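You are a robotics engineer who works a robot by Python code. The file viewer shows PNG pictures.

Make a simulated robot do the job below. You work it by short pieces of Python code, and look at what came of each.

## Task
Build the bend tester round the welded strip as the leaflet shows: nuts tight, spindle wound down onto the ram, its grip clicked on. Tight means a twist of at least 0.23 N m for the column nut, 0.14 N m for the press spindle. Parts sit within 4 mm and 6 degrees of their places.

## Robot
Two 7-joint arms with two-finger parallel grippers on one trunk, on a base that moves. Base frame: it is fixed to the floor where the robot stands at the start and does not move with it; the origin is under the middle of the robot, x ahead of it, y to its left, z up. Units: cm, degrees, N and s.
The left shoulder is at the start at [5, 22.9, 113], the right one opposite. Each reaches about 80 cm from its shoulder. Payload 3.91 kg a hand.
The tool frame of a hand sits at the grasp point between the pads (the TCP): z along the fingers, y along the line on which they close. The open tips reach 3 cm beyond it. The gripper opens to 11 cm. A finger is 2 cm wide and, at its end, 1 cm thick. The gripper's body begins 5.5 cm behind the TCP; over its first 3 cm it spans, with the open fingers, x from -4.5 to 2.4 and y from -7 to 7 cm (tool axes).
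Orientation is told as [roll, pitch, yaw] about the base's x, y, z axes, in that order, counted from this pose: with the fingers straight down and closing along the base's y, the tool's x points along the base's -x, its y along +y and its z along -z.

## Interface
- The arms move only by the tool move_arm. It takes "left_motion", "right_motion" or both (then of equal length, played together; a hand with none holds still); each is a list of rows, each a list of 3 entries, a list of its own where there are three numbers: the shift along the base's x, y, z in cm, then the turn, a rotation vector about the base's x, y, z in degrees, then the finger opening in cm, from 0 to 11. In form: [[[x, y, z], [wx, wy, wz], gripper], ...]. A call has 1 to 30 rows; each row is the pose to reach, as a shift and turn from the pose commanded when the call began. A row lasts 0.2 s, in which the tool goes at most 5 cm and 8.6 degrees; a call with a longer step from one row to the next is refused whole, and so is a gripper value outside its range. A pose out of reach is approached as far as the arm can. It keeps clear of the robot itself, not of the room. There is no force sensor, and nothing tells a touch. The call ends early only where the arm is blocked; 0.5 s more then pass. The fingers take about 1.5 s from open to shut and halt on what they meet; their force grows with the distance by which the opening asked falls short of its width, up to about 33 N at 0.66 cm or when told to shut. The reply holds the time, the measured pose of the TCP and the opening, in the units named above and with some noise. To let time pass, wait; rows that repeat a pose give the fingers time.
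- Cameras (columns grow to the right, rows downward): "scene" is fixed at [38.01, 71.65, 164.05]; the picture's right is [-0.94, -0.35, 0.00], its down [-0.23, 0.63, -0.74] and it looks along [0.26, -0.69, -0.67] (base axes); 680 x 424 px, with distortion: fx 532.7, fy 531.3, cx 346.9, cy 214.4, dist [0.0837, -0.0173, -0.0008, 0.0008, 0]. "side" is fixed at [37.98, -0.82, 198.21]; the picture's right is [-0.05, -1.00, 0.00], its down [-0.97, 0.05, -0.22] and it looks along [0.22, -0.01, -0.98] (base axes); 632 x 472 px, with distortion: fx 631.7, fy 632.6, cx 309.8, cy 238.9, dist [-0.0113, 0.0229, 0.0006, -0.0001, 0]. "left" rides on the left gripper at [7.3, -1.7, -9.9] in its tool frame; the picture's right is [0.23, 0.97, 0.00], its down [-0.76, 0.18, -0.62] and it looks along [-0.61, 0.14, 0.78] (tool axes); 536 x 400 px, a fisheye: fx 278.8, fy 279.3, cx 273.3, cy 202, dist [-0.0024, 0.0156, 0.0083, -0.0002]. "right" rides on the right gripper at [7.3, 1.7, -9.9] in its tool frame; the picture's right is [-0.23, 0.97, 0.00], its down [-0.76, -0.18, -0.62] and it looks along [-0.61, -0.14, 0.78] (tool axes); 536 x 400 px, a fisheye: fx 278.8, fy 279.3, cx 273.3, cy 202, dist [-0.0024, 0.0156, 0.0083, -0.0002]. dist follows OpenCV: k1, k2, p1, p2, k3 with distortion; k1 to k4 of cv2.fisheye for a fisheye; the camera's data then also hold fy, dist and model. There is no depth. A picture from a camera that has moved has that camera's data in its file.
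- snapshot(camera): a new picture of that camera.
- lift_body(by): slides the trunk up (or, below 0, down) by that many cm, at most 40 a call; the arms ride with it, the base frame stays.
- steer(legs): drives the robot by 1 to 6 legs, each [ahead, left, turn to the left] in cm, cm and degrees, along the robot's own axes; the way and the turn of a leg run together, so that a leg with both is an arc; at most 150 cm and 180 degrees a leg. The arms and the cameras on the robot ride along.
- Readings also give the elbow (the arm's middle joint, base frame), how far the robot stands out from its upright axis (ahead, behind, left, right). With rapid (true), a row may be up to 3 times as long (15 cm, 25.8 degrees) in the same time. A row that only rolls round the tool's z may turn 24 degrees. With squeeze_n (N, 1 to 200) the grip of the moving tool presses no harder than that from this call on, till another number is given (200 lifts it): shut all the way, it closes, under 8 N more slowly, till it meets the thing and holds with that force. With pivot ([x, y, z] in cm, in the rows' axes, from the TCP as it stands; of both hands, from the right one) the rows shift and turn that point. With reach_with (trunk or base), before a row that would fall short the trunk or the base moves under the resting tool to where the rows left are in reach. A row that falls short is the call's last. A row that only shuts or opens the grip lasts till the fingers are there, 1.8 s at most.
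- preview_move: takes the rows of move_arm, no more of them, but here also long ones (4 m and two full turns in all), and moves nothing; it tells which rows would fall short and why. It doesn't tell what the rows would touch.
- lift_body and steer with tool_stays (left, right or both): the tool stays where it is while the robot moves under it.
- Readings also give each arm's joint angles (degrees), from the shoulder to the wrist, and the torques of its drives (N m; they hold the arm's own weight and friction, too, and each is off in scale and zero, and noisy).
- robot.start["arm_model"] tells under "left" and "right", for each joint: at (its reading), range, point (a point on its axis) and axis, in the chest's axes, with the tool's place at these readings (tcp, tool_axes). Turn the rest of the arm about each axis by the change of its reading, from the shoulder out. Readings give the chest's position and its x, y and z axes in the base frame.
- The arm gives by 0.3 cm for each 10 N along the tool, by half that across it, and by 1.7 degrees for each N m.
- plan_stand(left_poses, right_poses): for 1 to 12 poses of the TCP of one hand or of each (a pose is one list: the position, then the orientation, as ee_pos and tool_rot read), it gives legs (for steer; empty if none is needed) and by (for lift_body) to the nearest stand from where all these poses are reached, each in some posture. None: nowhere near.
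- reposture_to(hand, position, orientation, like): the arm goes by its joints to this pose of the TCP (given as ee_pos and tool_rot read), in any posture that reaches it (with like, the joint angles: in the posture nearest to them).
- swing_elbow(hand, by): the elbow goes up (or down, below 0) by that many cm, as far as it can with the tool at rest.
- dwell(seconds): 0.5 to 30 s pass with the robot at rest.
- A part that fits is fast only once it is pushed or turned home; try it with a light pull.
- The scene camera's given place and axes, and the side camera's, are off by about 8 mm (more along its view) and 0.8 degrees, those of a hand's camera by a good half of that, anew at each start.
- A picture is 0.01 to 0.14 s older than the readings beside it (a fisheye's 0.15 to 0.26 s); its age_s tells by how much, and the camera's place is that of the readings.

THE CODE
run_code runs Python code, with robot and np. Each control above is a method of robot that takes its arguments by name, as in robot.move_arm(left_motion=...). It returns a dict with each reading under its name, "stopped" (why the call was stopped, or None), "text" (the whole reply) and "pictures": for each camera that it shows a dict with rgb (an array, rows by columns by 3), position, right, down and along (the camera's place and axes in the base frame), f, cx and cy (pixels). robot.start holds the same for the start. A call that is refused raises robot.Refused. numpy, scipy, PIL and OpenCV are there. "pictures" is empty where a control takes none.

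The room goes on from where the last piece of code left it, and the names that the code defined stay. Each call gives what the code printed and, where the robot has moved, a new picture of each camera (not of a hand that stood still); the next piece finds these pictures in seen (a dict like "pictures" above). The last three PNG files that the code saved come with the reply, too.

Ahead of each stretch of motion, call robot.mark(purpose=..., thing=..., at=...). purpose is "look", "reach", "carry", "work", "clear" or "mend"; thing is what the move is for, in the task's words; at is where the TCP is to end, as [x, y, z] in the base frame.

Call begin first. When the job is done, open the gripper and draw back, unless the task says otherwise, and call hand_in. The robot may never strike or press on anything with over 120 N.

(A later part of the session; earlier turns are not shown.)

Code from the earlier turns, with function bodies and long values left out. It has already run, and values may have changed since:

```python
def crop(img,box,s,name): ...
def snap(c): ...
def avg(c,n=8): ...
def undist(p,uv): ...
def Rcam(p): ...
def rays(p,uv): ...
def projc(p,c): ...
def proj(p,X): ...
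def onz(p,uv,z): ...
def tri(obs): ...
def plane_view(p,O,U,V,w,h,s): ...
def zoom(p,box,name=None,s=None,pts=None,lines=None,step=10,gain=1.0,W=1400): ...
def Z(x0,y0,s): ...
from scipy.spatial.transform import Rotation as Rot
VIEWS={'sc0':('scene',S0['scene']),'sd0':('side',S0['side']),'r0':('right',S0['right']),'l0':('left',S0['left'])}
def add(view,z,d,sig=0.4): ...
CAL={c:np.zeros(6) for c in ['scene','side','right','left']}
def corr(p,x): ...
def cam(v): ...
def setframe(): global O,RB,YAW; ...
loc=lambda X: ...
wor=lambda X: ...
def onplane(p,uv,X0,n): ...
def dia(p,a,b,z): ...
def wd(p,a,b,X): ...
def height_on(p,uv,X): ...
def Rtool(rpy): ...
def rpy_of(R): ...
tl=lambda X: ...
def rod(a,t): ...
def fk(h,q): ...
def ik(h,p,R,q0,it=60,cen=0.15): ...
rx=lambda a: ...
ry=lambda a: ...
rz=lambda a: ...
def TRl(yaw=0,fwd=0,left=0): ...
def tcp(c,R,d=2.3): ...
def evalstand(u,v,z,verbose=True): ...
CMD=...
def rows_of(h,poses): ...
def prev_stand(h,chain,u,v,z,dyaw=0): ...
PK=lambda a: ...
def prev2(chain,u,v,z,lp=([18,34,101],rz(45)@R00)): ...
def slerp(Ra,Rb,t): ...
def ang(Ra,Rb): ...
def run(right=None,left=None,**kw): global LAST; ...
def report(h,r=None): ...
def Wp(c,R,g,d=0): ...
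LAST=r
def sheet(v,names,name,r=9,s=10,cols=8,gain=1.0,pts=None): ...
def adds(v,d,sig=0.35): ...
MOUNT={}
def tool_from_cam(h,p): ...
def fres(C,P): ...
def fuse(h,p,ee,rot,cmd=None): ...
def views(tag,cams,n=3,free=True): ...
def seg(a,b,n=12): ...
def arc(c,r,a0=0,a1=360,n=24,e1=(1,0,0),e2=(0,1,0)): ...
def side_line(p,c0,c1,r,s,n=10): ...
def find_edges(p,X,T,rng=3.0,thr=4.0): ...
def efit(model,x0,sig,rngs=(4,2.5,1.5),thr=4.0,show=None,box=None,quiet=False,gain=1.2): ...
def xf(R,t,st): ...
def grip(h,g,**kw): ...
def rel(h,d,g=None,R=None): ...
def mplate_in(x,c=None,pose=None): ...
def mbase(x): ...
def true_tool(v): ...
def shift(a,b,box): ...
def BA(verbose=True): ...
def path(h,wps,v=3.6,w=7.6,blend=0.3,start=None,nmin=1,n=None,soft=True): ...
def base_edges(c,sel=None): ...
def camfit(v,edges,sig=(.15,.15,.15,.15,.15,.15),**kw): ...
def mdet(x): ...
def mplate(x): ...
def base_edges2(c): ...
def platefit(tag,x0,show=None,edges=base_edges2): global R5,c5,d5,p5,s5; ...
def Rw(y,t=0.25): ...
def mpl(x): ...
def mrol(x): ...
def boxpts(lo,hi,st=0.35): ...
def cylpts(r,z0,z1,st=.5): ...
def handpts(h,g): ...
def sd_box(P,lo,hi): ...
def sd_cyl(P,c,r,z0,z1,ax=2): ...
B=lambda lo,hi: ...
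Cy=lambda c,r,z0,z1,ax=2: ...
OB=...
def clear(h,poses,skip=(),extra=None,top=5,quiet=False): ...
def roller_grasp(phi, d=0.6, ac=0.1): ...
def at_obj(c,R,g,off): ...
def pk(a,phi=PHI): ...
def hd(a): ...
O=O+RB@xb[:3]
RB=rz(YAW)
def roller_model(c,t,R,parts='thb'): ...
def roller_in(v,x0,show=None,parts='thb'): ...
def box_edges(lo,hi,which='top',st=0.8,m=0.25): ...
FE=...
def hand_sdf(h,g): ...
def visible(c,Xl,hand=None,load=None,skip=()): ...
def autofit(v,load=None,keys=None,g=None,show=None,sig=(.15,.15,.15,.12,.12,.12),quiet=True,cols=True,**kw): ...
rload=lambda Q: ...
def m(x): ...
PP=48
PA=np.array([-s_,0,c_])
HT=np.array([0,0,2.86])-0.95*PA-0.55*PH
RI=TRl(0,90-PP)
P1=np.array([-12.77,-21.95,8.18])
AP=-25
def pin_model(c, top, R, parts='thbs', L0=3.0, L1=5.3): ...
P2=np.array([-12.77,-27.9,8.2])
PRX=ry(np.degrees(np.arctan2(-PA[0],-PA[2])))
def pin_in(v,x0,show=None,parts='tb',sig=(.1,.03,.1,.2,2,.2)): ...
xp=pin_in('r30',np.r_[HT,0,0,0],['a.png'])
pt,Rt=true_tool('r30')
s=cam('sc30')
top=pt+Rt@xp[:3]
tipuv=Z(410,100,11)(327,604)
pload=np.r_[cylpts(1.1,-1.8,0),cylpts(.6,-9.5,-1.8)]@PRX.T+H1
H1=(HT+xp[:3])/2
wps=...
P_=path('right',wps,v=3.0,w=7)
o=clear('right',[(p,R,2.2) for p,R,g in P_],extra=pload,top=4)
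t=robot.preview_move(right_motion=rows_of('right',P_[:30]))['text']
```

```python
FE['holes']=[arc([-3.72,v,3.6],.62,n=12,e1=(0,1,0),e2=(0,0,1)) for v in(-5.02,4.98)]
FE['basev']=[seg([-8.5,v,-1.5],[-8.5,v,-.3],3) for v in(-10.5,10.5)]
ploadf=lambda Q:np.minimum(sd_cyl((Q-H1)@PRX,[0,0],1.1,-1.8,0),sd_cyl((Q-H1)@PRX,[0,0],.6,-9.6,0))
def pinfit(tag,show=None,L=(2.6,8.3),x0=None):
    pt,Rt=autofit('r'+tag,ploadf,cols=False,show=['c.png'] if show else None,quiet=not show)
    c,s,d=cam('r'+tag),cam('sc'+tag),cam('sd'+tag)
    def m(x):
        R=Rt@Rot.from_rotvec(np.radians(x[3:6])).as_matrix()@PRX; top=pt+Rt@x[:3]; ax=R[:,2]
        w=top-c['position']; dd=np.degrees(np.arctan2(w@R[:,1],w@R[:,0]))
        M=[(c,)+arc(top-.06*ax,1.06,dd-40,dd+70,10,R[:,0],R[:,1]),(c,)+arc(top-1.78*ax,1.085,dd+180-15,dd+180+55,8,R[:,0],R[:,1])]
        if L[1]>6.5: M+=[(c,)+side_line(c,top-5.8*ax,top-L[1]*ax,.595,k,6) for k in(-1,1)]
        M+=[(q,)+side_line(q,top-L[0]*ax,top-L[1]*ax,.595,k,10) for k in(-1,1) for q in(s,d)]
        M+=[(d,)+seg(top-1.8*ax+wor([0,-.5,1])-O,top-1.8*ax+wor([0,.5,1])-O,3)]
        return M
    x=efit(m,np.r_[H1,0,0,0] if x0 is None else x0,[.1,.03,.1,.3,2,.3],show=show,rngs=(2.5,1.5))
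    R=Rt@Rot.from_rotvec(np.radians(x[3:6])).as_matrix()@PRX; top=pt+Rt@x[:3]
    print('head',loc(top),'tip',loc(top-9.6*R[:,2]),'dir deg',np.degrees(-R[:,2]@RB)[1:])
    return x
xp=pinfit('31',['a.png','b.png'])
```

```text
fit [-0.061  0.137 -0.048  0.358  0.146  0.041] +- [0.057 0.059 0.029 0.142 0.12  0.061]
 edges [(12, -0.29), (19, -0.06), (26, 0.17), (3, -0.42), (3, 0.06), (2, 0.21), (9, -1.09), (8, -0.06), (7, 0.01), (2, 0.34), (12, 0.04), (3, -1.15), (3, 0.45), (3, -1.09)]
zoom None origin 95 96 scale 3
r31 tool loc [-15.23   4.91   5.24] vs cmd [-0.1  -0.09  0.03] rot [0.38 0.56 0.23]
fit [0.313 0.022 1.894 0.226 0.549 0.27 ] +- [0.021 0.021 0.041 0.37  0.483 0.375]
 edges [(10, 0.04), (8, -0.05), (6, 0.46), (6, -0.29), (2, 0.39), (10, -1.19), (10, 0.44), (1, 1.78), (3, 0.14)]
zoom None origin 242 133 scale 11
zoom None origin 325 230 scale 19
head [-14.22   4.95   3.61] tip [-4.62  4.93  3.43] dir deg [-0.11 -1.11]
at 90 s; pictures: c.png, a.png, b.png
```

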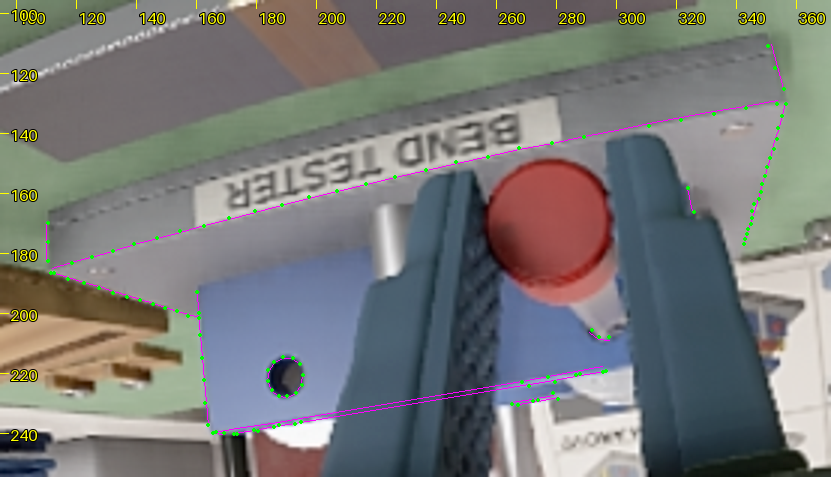

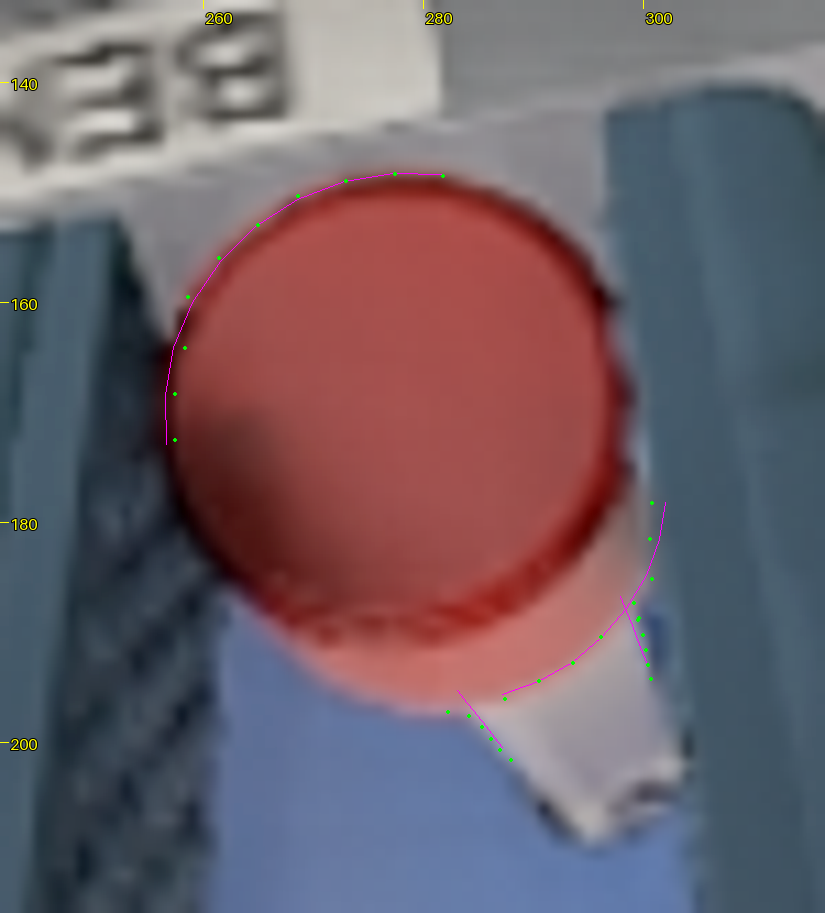

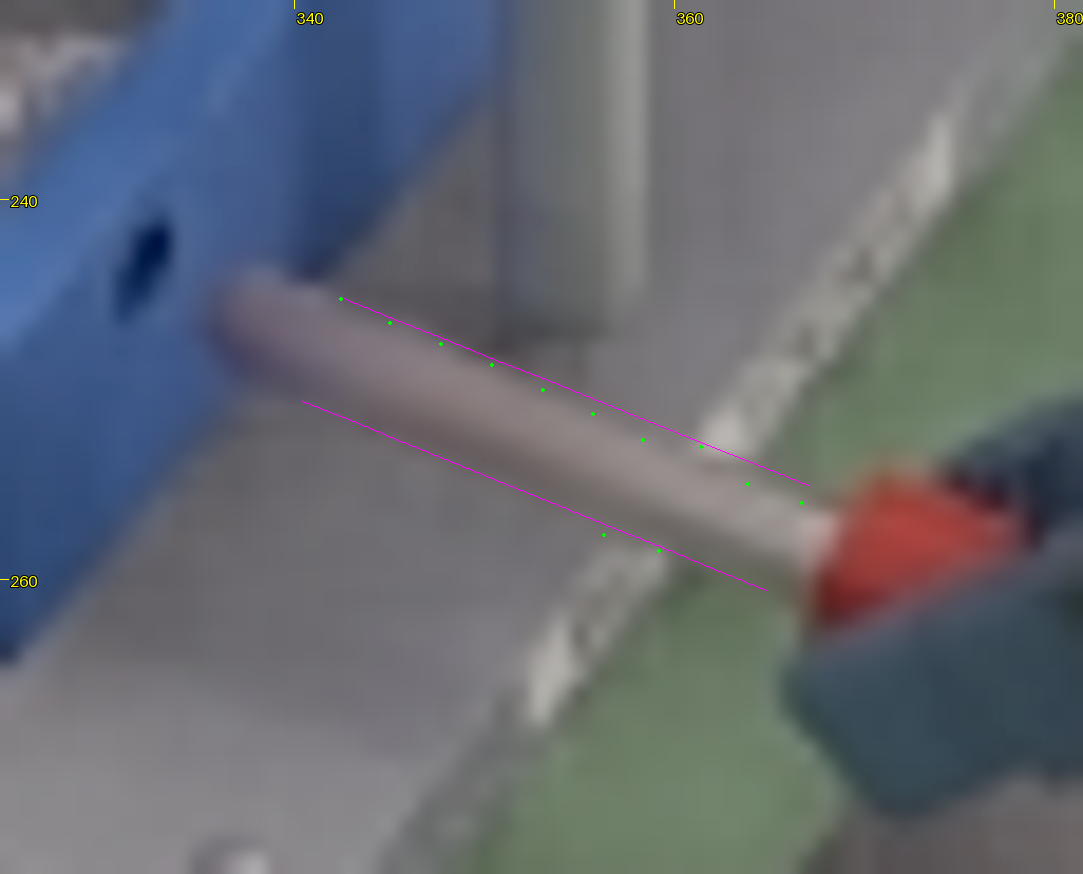

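```python
def pin_overlay(tag,v,uh,names=('a.png','b.png','c.png'),z=3.6):
    for (k,box,s),nm in zip((('r',(270,180,320,220),22),('sc',None,18),('sd',None,18)),names):
        c=cam(k+tag); Ls=[]
        for u,r in((uh+9.2,.6),(uh+9.6,.35),(-3.72,.62)): Ls.append(proj(c,wor(arc([u,v,z],r,0,359,30,(0,1,0),(0,0,1))[0])))
        for sgn in(-1,1): Ls.append(proj(c,side_line(c,wor([uh+1.8,v,z]),wor([uh+9.2,v,z]),.6,sgn)[0]))
        al=np.concatenate(Ls)
        if box is None: box=(al[:,0].min()-10,al[:,1].min()-10,al[:,0].max()+10,al[:,1].max()+10)
        zoom(c,box,nm,s=s,lines=Ls if k!='r' else Ls[:1]+Ls[2:],gain=1.3)
pin_overlay('31',4.98,-14.2)
```

```text
zoom a.png origin 270 180 scale 22
zoom b.png origin 321 231 scale 18
zoom c.png origin 269 211 scale 18
at 90 s; pictures: a.png, b.png, c.png
```

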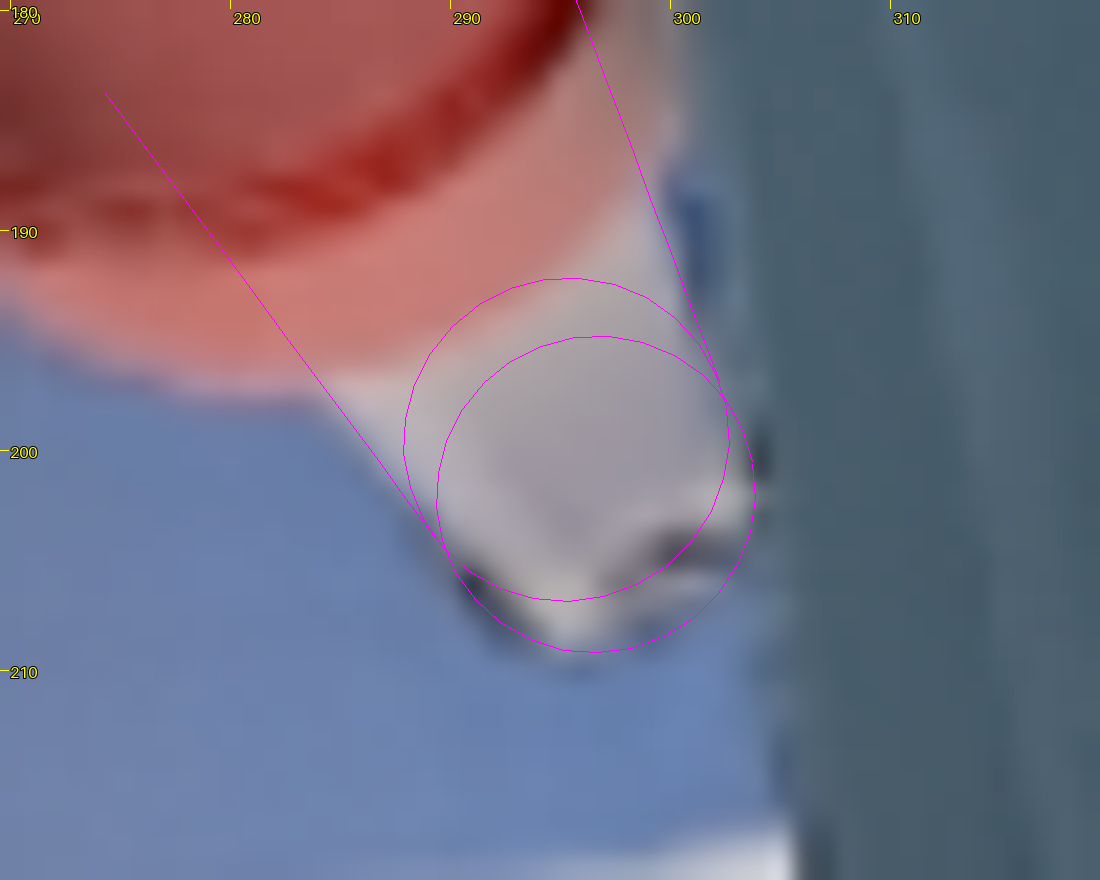

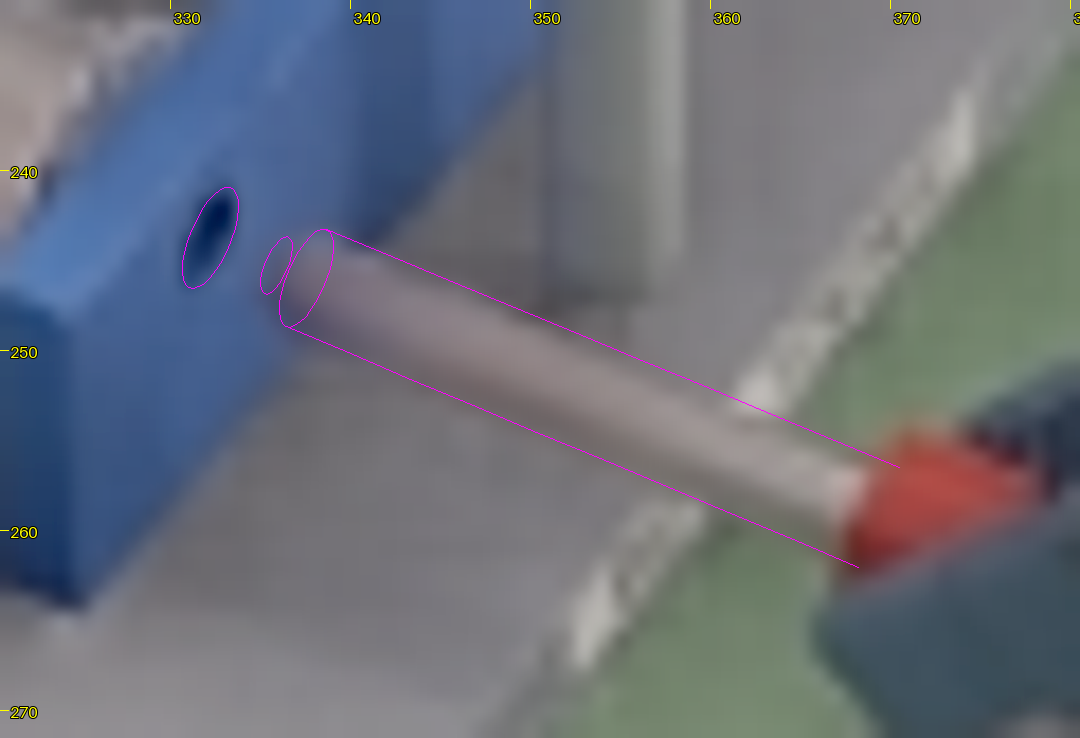

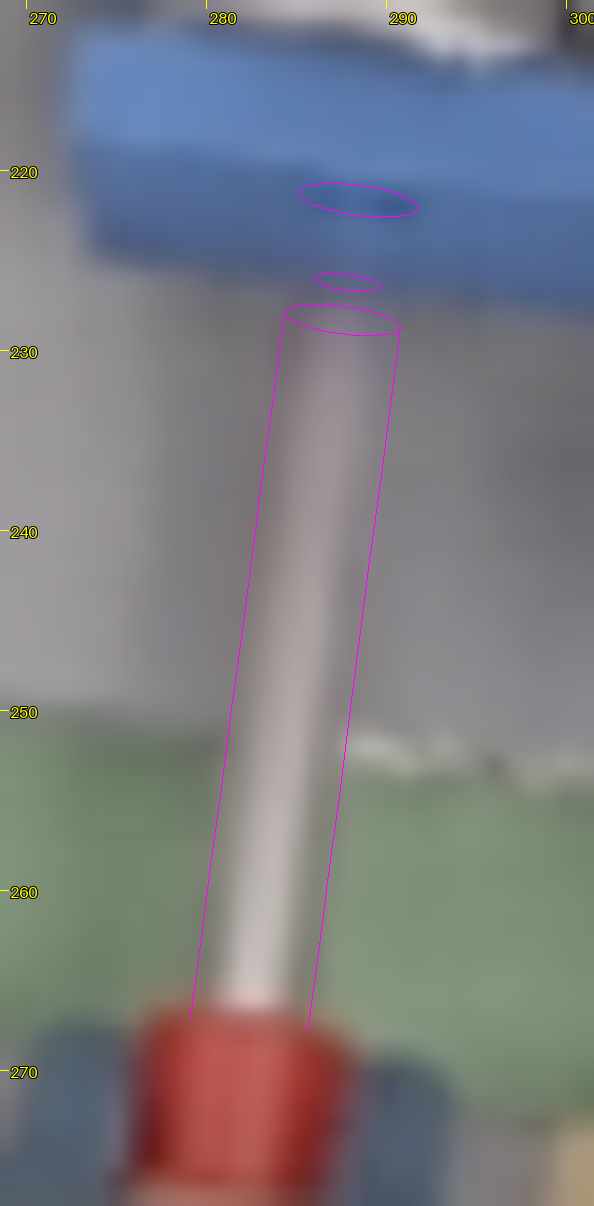

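```python
robot.mark(purpose='work',thing='pin',at=at_obj([-5.5,5,3.6],RI,0,H1)[0].tolist())
RI2=ry(-0.45)@RI
run(right=path('right',[at_obj([-13.4,5.04,3.59],RI2,0,H1),at_obj([-12.2,5.04,3.59],RI2,0,H1)],v=0.45))
views('32',['right','scene','side'],free=False)
pt,Rt=autofit('r32',ploadf,cols=False); xp2=pin_in('r32',xp); print(loc(pt+Rt@xp2[:3]))
pin_overlay('32',4.98,-12.25)
```

```text
right loc [-13.33   4.92   5.34] err [-0.09 -0.12  0.14] rot err [ 0.07 -0.05  0.22] grip 2.09 q [97.7, -3.5, -118.1, 112.5, -131.8, 83.5, -52.7] tau [12.24, 0.77, 4.33, 0.11, -0.78, 0.28, -0.08] t 91.9
r32 tool loc [-13.24   4.93   5.16] vs cmd [ 0.01 -0.11 -0.03] rot [0.16 0.38 0.17]
fit [ 0.309  0.001  1.915  0.286 -0.702  0.338] +- [0.038 0.015 0.085 0.211 1.097 0.214]
 edges [(12, 0.04), (10, 0.19)]
[-12.18   4.94   3.53]
zoom a.png origin 270 180 scale 22
zoom b.png origin 317 230 scale 18
zoom c.png origin 271 206 scale 18
at 92 s; pictures: scene, right, side, a.png, b.png, c.png
```

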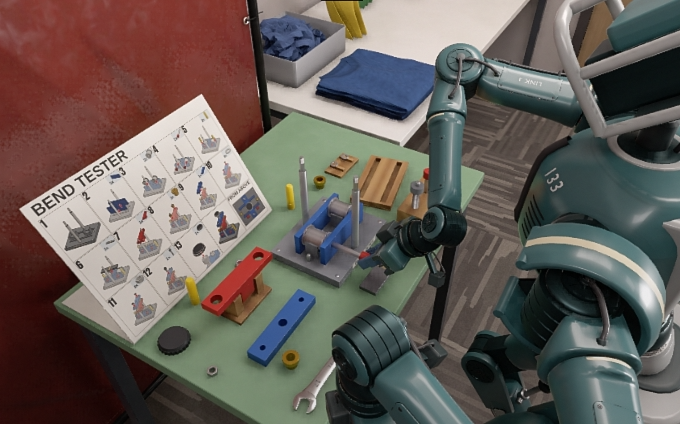

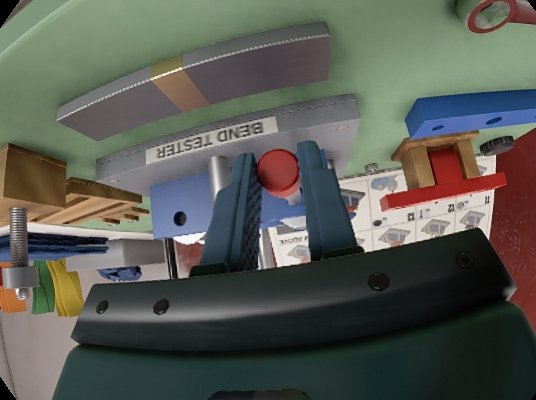

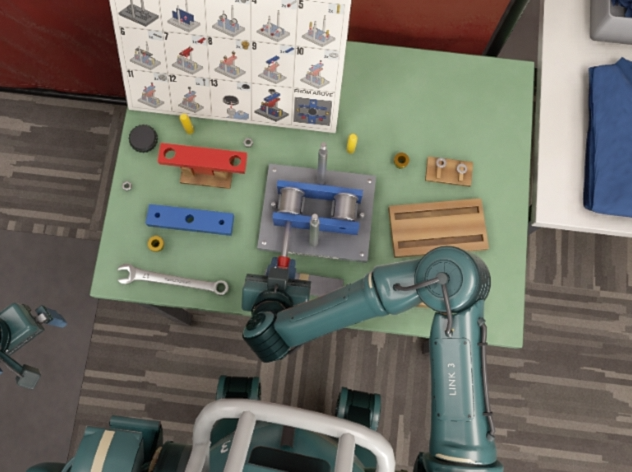

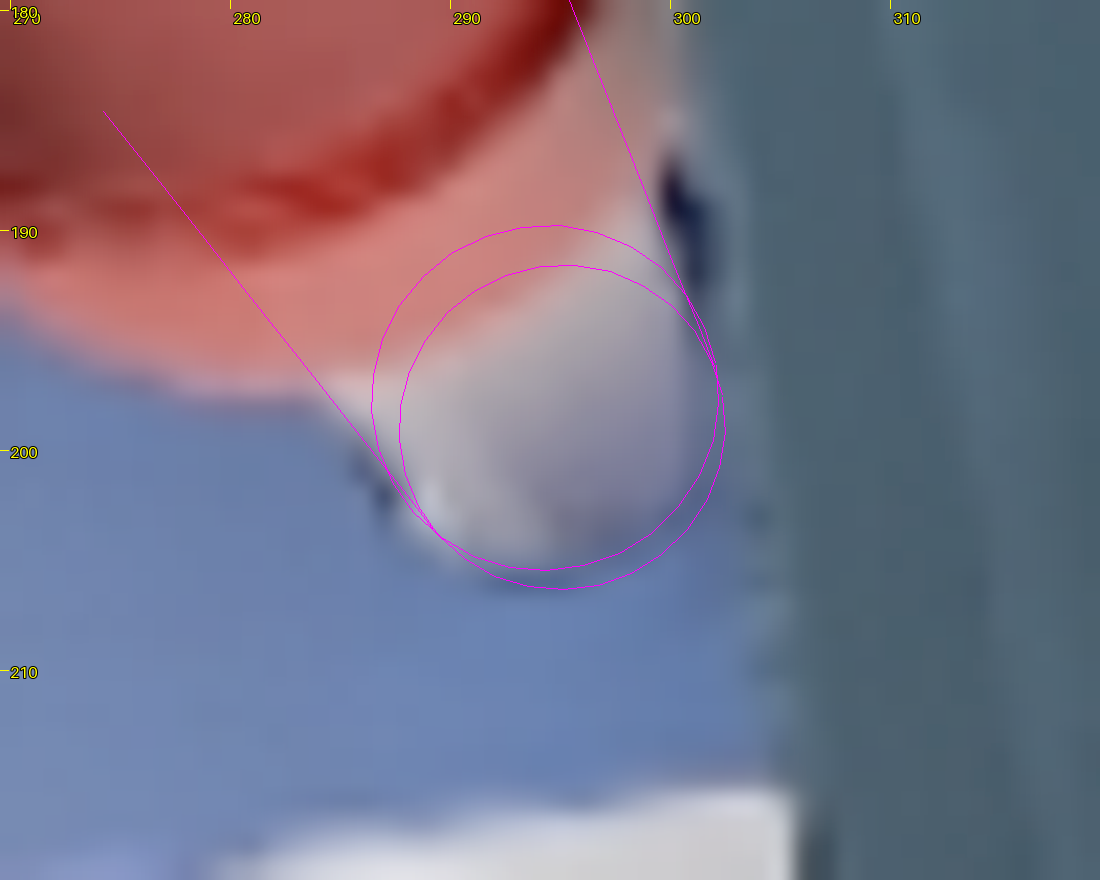

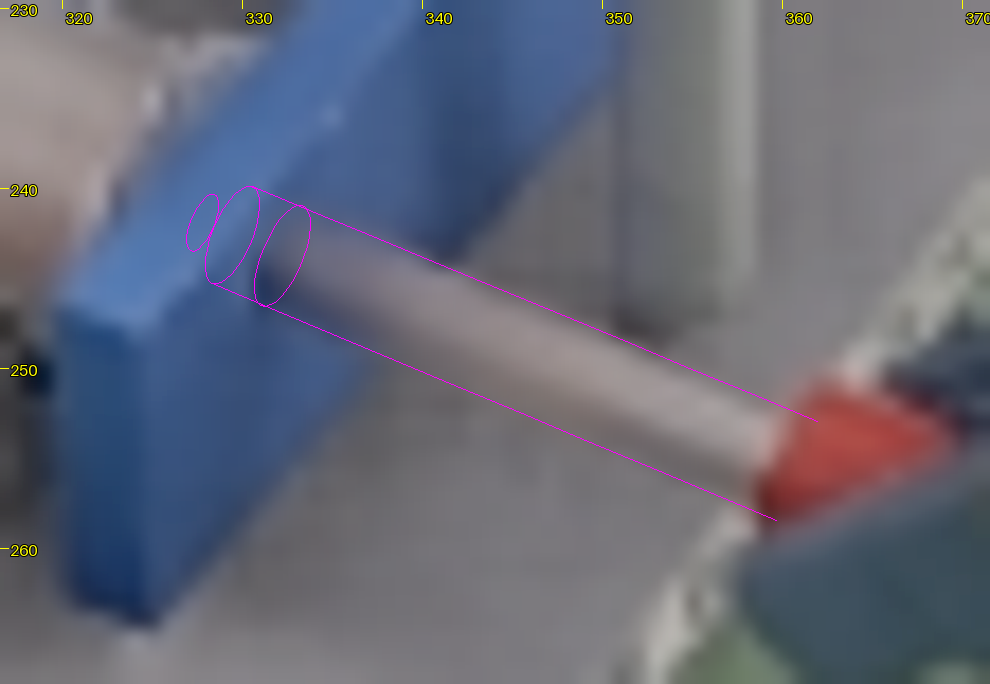

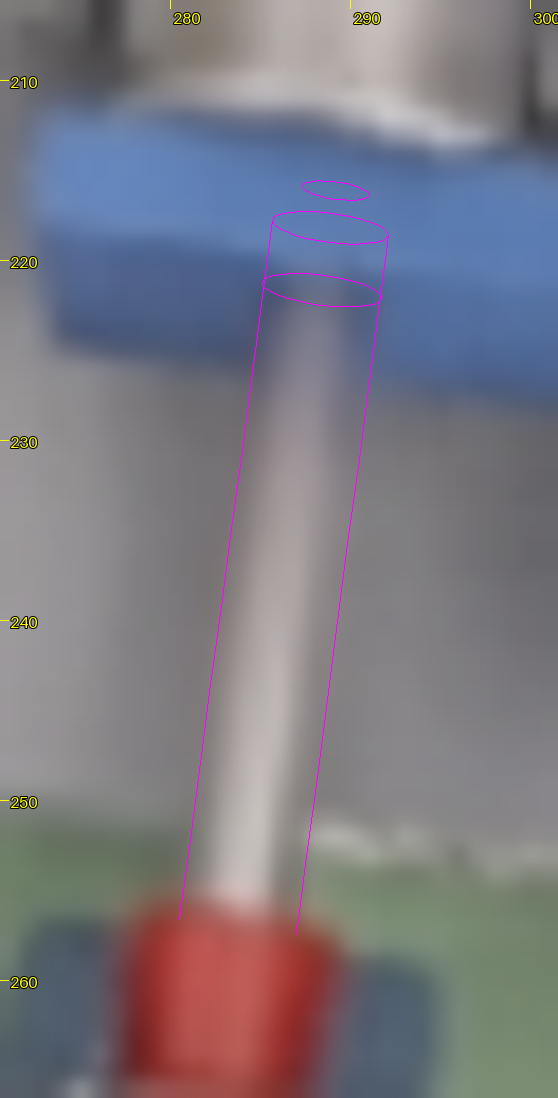

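```python
def err(h):
    p=np.array(LAST[h+'_ee_pos'])
    if h in LAST['pictures']: p=(2.2*p+tool_from_cam(h,LAST['pictures'][h])[0])/3.2
    return (p-CMD[h][0])@RB
def push_pin(v,z,us,R,lim=0.28):
    for u,sp in us:
        run(right=path('right',[at_obj([u,v,z],R,0,H1)],v=sp,soft=False))
        e=err('right')
        if e[0]<-lim: print('blocked',u,e); return False
    return True
ok=push_pin(5.06,3.62,[(-11.2,.4),(-7.5,1.0),(-6.4,.4),(-5.5,.4)],RI2)
views('33',['right','scene','side'],free=False)
pt,Rt=autofit('r33',ploadf,cols=False); xp2=pin_in('r33',xp); print(loc(pt+Rt@xp2[:3]))
```

```text
right loc [-12.38   4.97   5.24] err [-0.13 -0.09  0.01] rot err [-0.    0.25  0.06] grip 2.09 q [97.8, -3.0, -118.2, 111.0, -131.6, 82.1, -54.2] tau [12.73, 0.72, 4.3, -0.32, -1.39, 0.45, -0.05] t 93.1
right loc [-8.64  5.    5.14] err [-0.09 -0.06 -0.09] rot err [ 0.22 -0.05  0.16] grip 2.09 q [98.0, -1.3, -118.8, 105.8, -131.9, 77.3, -58.9] tau [14.02, 0.8, 4.2, -0.9, -1.85, 0.73, 0.01] t 94.7
right loc [-7.61  5.08  5.23] err [-0.16  0.02  0.  ] rot err [ 0.07 -0.45 -0.08] grip 2.08 q [97.9, -1.2, -119.0, 103.9, -131.8, 76.2, -60.2] tau [14.26, 0.54, 4.98, -1.5, -1.88, 0.42, -0.17] t 95.8
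right loc [-6.66  5.09  5.18] err [-0.11  0.03 -0.05] rot err [-0.   -0.35 -0.14] grip 2.08 q [97.9, -1.1, -119.0, 102.3, -131.6, 75.1, -61.4] tau [14.06, 0.75, 4.52, -1.64, -1.76, 0.18, -0.19] t 97.0
r33 tool loc [-6.87  4.99  5.25] vs cmd [-0.33 -0.07  0.03] rot [0.28 0.81 0.27]
fit [ 0.308  0.009  1.914  0.263 -1.047  0.312] +- [0.039 0.014 0.086 0.203 1.045 0.203]
 edges [(12, 0.01), (10, 0.05)]
[-5.83  5.01  3.62]
at 97 s; pictures: scene, right, side
```

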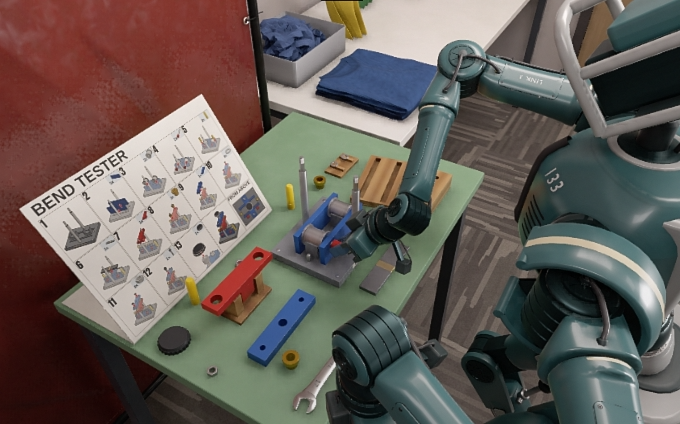

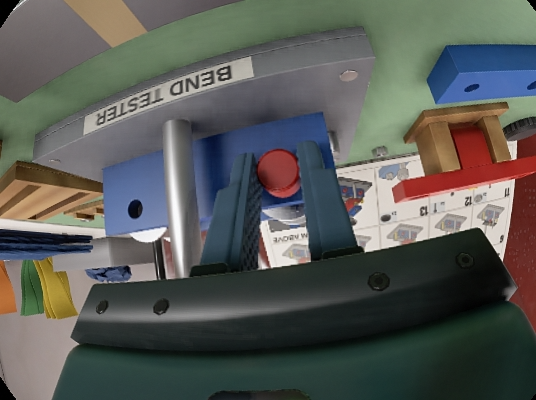

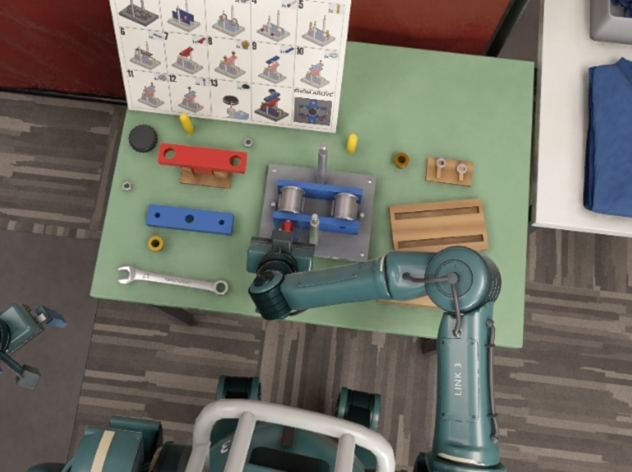

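```python
def fixfit(tag,keys=('base','plF','plN'),show=None,hand=None):
    M0=[]
    for k in('sd','sc'):
        c=cam(k+tag)
        for e in [e for kk in keys for e in FE[kk]]:
            ok=visible(c,e[0])
            if ok.sum()>=2: M0.append((c,e[0][ok],e[1][ok]))
    return efit(lambda x:[(c,)+xf(RB@rz(x[2]),O+RB@[x[0],x[1],x[3]],(X,T)) for c,X,T in M0],[0,0,0,0],[.5,.5,2,.05],rngs=(2.5,1.5,1),thr=6,show=show)
for t in('29','31','32'): fixfit(t)
fixfit('33',show=['a.png','b.png'])
```

```text
fit [-0.029  0.018  0.045  0.067] +- [0.01  0.009 0.058 0.021]
 edges [(22, 0.04), (22, 0.02), (20, 0.2), (24, 0.2), (2, 0.04), (2, -0.04), (13, -0.12), (21, -0.19), (7, 0.1), (7, -0.26), (2, -0.04), (2, -0.3), (18, 0.46), (15, -0.02), (7, 0.01), (7, -0.29), (10, -0.07), (21, 0.08), (27, 0.14), (23, -0.16), (2, 0.34), (2, -0.11), (12, -0.05), (21, -0.21), (2, 0.26), (7, -0.0), (7, -0.05), (2, -0.15), (2, -0.04), (14, 0.21), (16, -0.21), (7, 0.18), (7, 0.17), (7, 0.08)]
fit [-0.024  0.015  0.047  0.06 ] +- [0.01  0.009 0.059 0.021]
 edges [(22, 0.1), (22, 0.03), (21, 0.33), (24, 0.24), (2, -0.01), (2, -0.02), (13, -0.11), (21, -0.17), (7, 0.1), (7, -0.24), (2, -0.07), (2, -0.25), (17, 0.25), (15, -0.03), (7, -0.04), (7, -0.25), (10, 0.01), (21, 0.06), (26, 0.07), (23, -0.16), (2, 0.31), (2, -0.14), (12, -0.02), (21, -0.19), (2, 0.25), (7, -0.04), (7, -0.06), (2, -0.13), (2, -0.05), (14, 0.22), (16, -0.19), (7, 0.08), (7, 0.19), (7, 0.06)]
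fit [-0.015  0.015  0.031  0.055] +- [0.01  0.009 0.06  0.021]
 edges [(22, 0.08), (22, 0.02), (19, 0.28), (23, 0.25), (2, 0.0), (2, -0.03), (13, -0.07), (21, -0.14), (7, 0.12), (7, -0.22), (2, 0.11), (2, -0.23), (15, 0.15), (16, -0.12), (7, 0.01), (7, -0.23), (10, -0.02), (21, 0.05), (27, 0.08), (23, -0.14), (2, 0.31), (2, -0.16), (12, -0.02), (21, -0.18), (2, 0.22), (6, -0.12), (7, -0.09), (2, -0.1), (2, -0.06), (16, 0.23), (16, -0.2), (7, 0.07), (7, 0.3), (7, 0.11)]
fit [0.156 0.015 0.133 0.054] +- [0.012 0.009 0.075 0.023]
 edges [(22, 0.09), (21, -0.02), (9, 0.8), (21, 1.07), (2, 0.09), (2, -0.14), (13, -0.17), (21, -0.26), (7, 0.11), (7, -0.14), (2, 0.21), (2, 0.03), (16, 0.02), (17, -0.16), (7, 0.13), (7, 0.01), (6, -0.05), (21, 0.07), (11, 0.02), (23, 0.49), (2, 0.26), (2, -0.27), (12, -0.23), (21, -0.29), (2, 0.28), (7, -0.17), (7, -0.2), (2, -0.25), (2, 0.0), (17, -0.06), (17, -0.17), (6, 0.15), (6, -0.17), (7, -0.14)]
zoom None origin 242 147 scale 7
zoom None origin 257 177 scale 7
at 97 s; pictures: a.png, b.png
```

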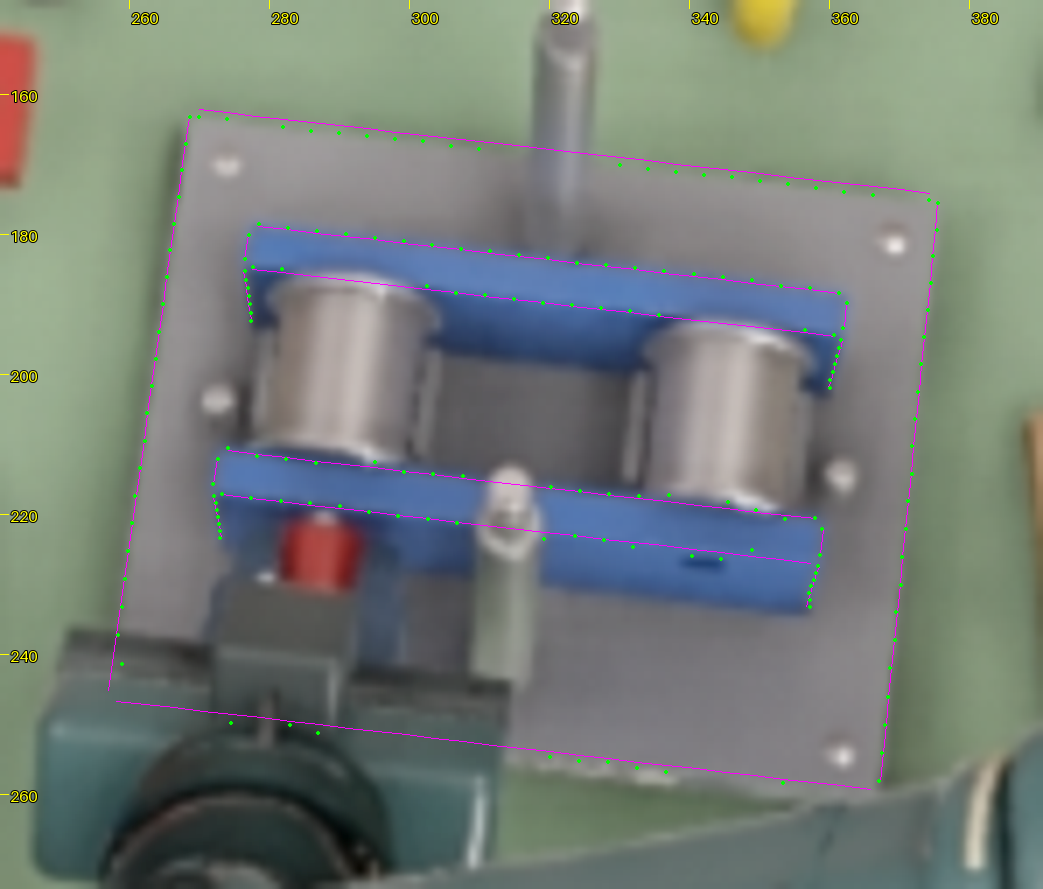

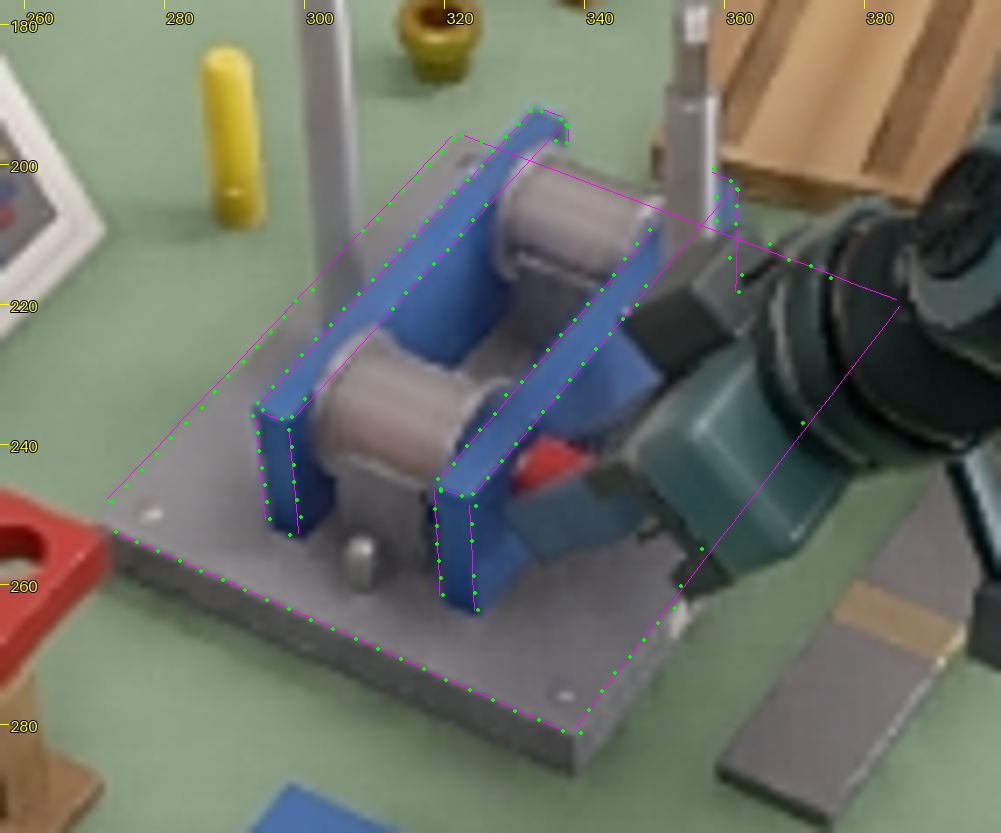

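```python
run(right=path('right',[at_obj([-4.95,5.06,3.62],RI2,0,H1)],v=0.25))
views('34',['right','scene','side'],free=False)
pt,Rt=autofit('r34',ploadf,cols=True,keys=['base','basev']); xp2=pin_in('r34',xp); print(loc(pt+Rt@xp2[:3]))
zoom(cam('sd34'),(262,170,322,240),'a.png',s=14,gain=1.3)
zoom(cam('sc34'),(285,215,355,270),'b.png',s=16,gain=1.3)
```

```text
right loc [-6.37  5.04  5.26] err [-0.38 -0.02  0.03] rot err [ 0.07 -0.15  0.02] grip 2.08 q [97.9, -0.8, -119.0, 101.8, -131.4, 74.4, -62.3] tau [15.07, 2.18, 4.04, -2.34, -2.18, 0.53, -0.07] t 98.4
r34 tool loc [-6.36  5.02  5.23] vs cmd [-0.36 -0.04  0.01] rot [0.19 0.8  0.33]
fit [ 0.312 -0.002  1.91   0.276 -1.078  0.327] +- [0.039 0.014 0.087 0.207 1.049 0.209]
 edges [(12, 0.02), (10, -0.01)]
[-5.32  5.03  3.6 ]
zoom a.png origin 262 170 scale 14
zoom b.png origin 285 215 scale 16
at 98 s; pictures: scene, right, side, a.png, b.png
```

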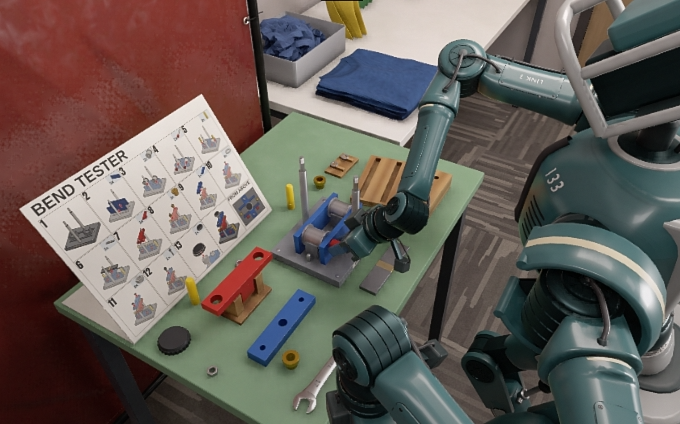

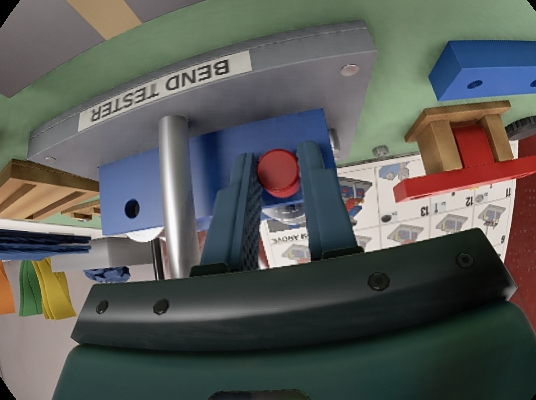

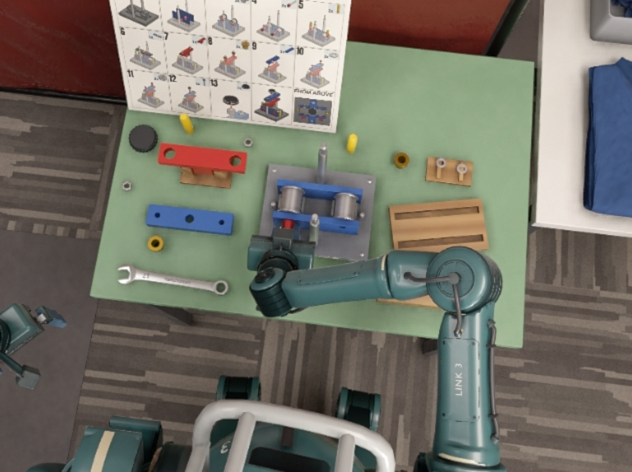

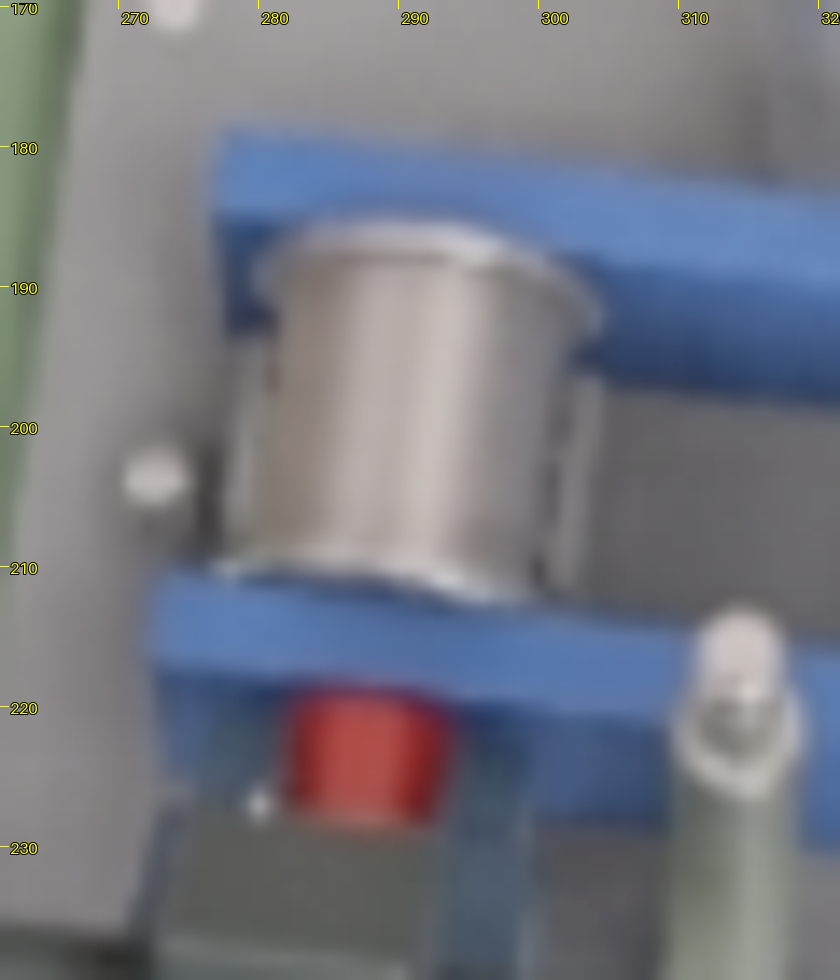

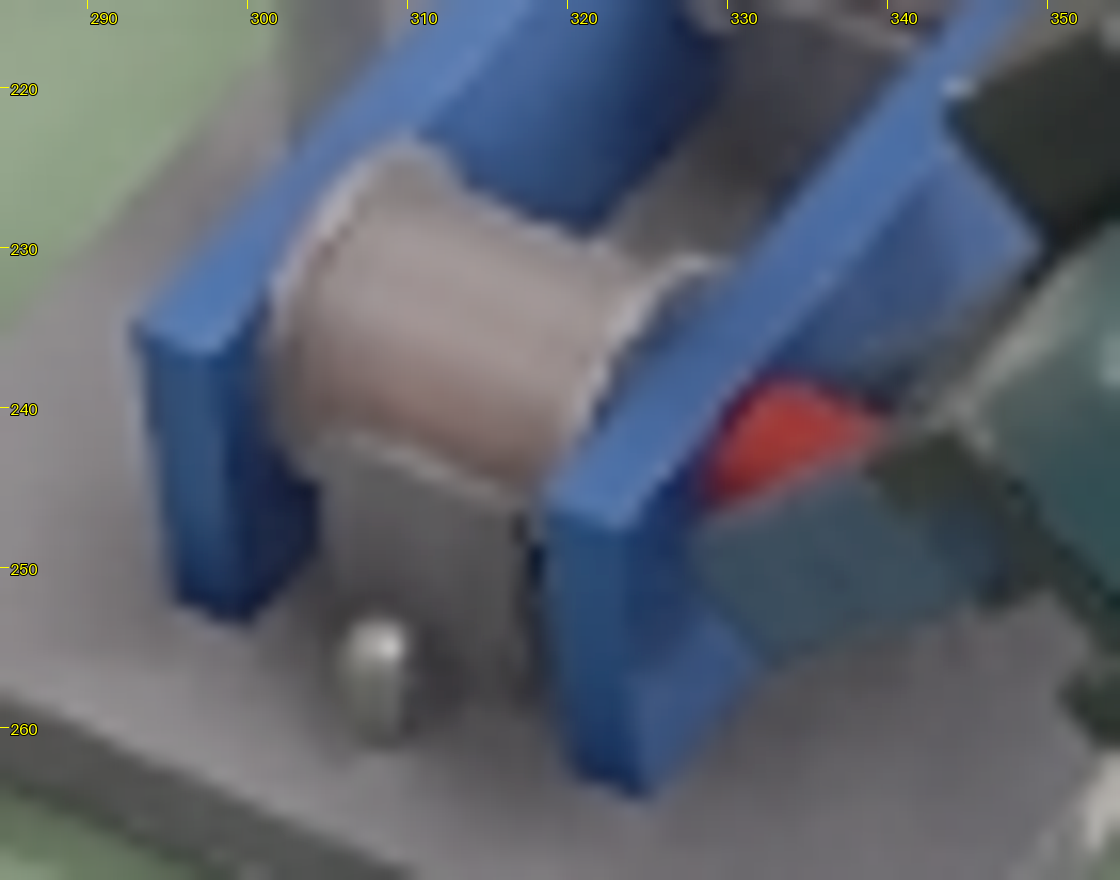

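```python
robot.mark(purpose='clear',thing='pin',at=at_obj([-11,5,8],RI,3,H1)[0].tolist())
run(right=[at_obj([-5.35,5.06,3.62],RI2,0,H1)]); grip('right',3.1)
OB['pinL']=Cy([5,3.6],1.1,-5.5,-3.6,0)
G=at_obj(P1,pk(AP,PP),3.6,HT); z_=pk(AP,PP)[:,2]
wps=[at_obj([-10,5,6.5],RI2,3.4,H1),at_obj([-13.5,0,12],slerp(RI,pk(AP,PP),.12),3.8,H1),at_obj([-15,-15,15.5],slerp(RI,pk(AP,PP),.65),3.8,H1),at_obj(P1-5*z_+[0,0,1.5],pk(AP,PP),3.8,HT),at_obj(P1-2.2*z_,pk(AP,PP),3.8,HT)]
P_=path('right',wps); print(len(P_)); o=clear('right',P_[1:],top=6)
t=robot.preview_move(right_motion=rows_of('right',P_[:30]))['text']; print(t)
if o[0][1][0]>0.3 and t.startswith('every'):
    robot.mark(purpose='reach',thing='pin',at=G[0].tolist())
    run(right=P_); views('35',['right','scene','side'])
    c=cam('r35'); x=efit(lambda x:pin_model(c,x[:3],np.eye(3),'tb'),wor(P1),[.15,.15,.05],show=['a.png']); pt,Rt=true_tool('r35'); print(loc(x[:3]),'cmd err',(pt-CMD['right'][0])@RB)
```

```text
right loc [-6.36  5.02  5.35] err [ 0.04 -0.04  0.12] rot err [ 0.07 -0.05  0.02] grip 2.08 q [98.0, -0.8, -119.0, 102.1, -131.4, 74.6, -62.1] tau [15.08, 1.28, 4.83, -1.01, -1.42, 0.46, -0.08] t 99.0
right loc [-6.36  5.    5.31] err [ 0.04 -0.06  0.08] rot err [ 0.15 -0.05  0.09] grip 3.08 q [97.9, -0.7, -119.0, 102.0, -131.4, 74.5, -62.1] tau [12.33, 0.08, 3.66, -0.53, -0.82, 0.2, 0.0] t 100.1
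25
clearance ['finger-pin1 1.16 @23', 'finger-colN 1.75 @0', 'finger-pinL 2.22 @0', 'finger-plN 3.42 @0', 'finger-spin 4.23 @10', 'finger-base 4.47 @0']
every row is in reach
right loc [-14.1  -24.84  10.55] err [ 0.02  0.02 -0.07] rot err [-0.08 -0.18 -0.07] grip 3.79 q [81.2, 87.8, -97.5, 124.8, -66.2, 36.9, -46.6] tau [5.18, 0.45, 4.18, 0.88, 0.63, -0.42, -0.13] t 105.4
fit [ 54.167 -23.818  90.105] +- [0.012 0.019 0.05 ]
 edges [(12, -0.07), (10, -0.04)]
zoom None origin 243 114 scale 12
[-12.69 -21.88   8.22] cmd err [ 0.01  0.03 -0.07]
at 105 s; pictures: scene, right, side, a.png
```

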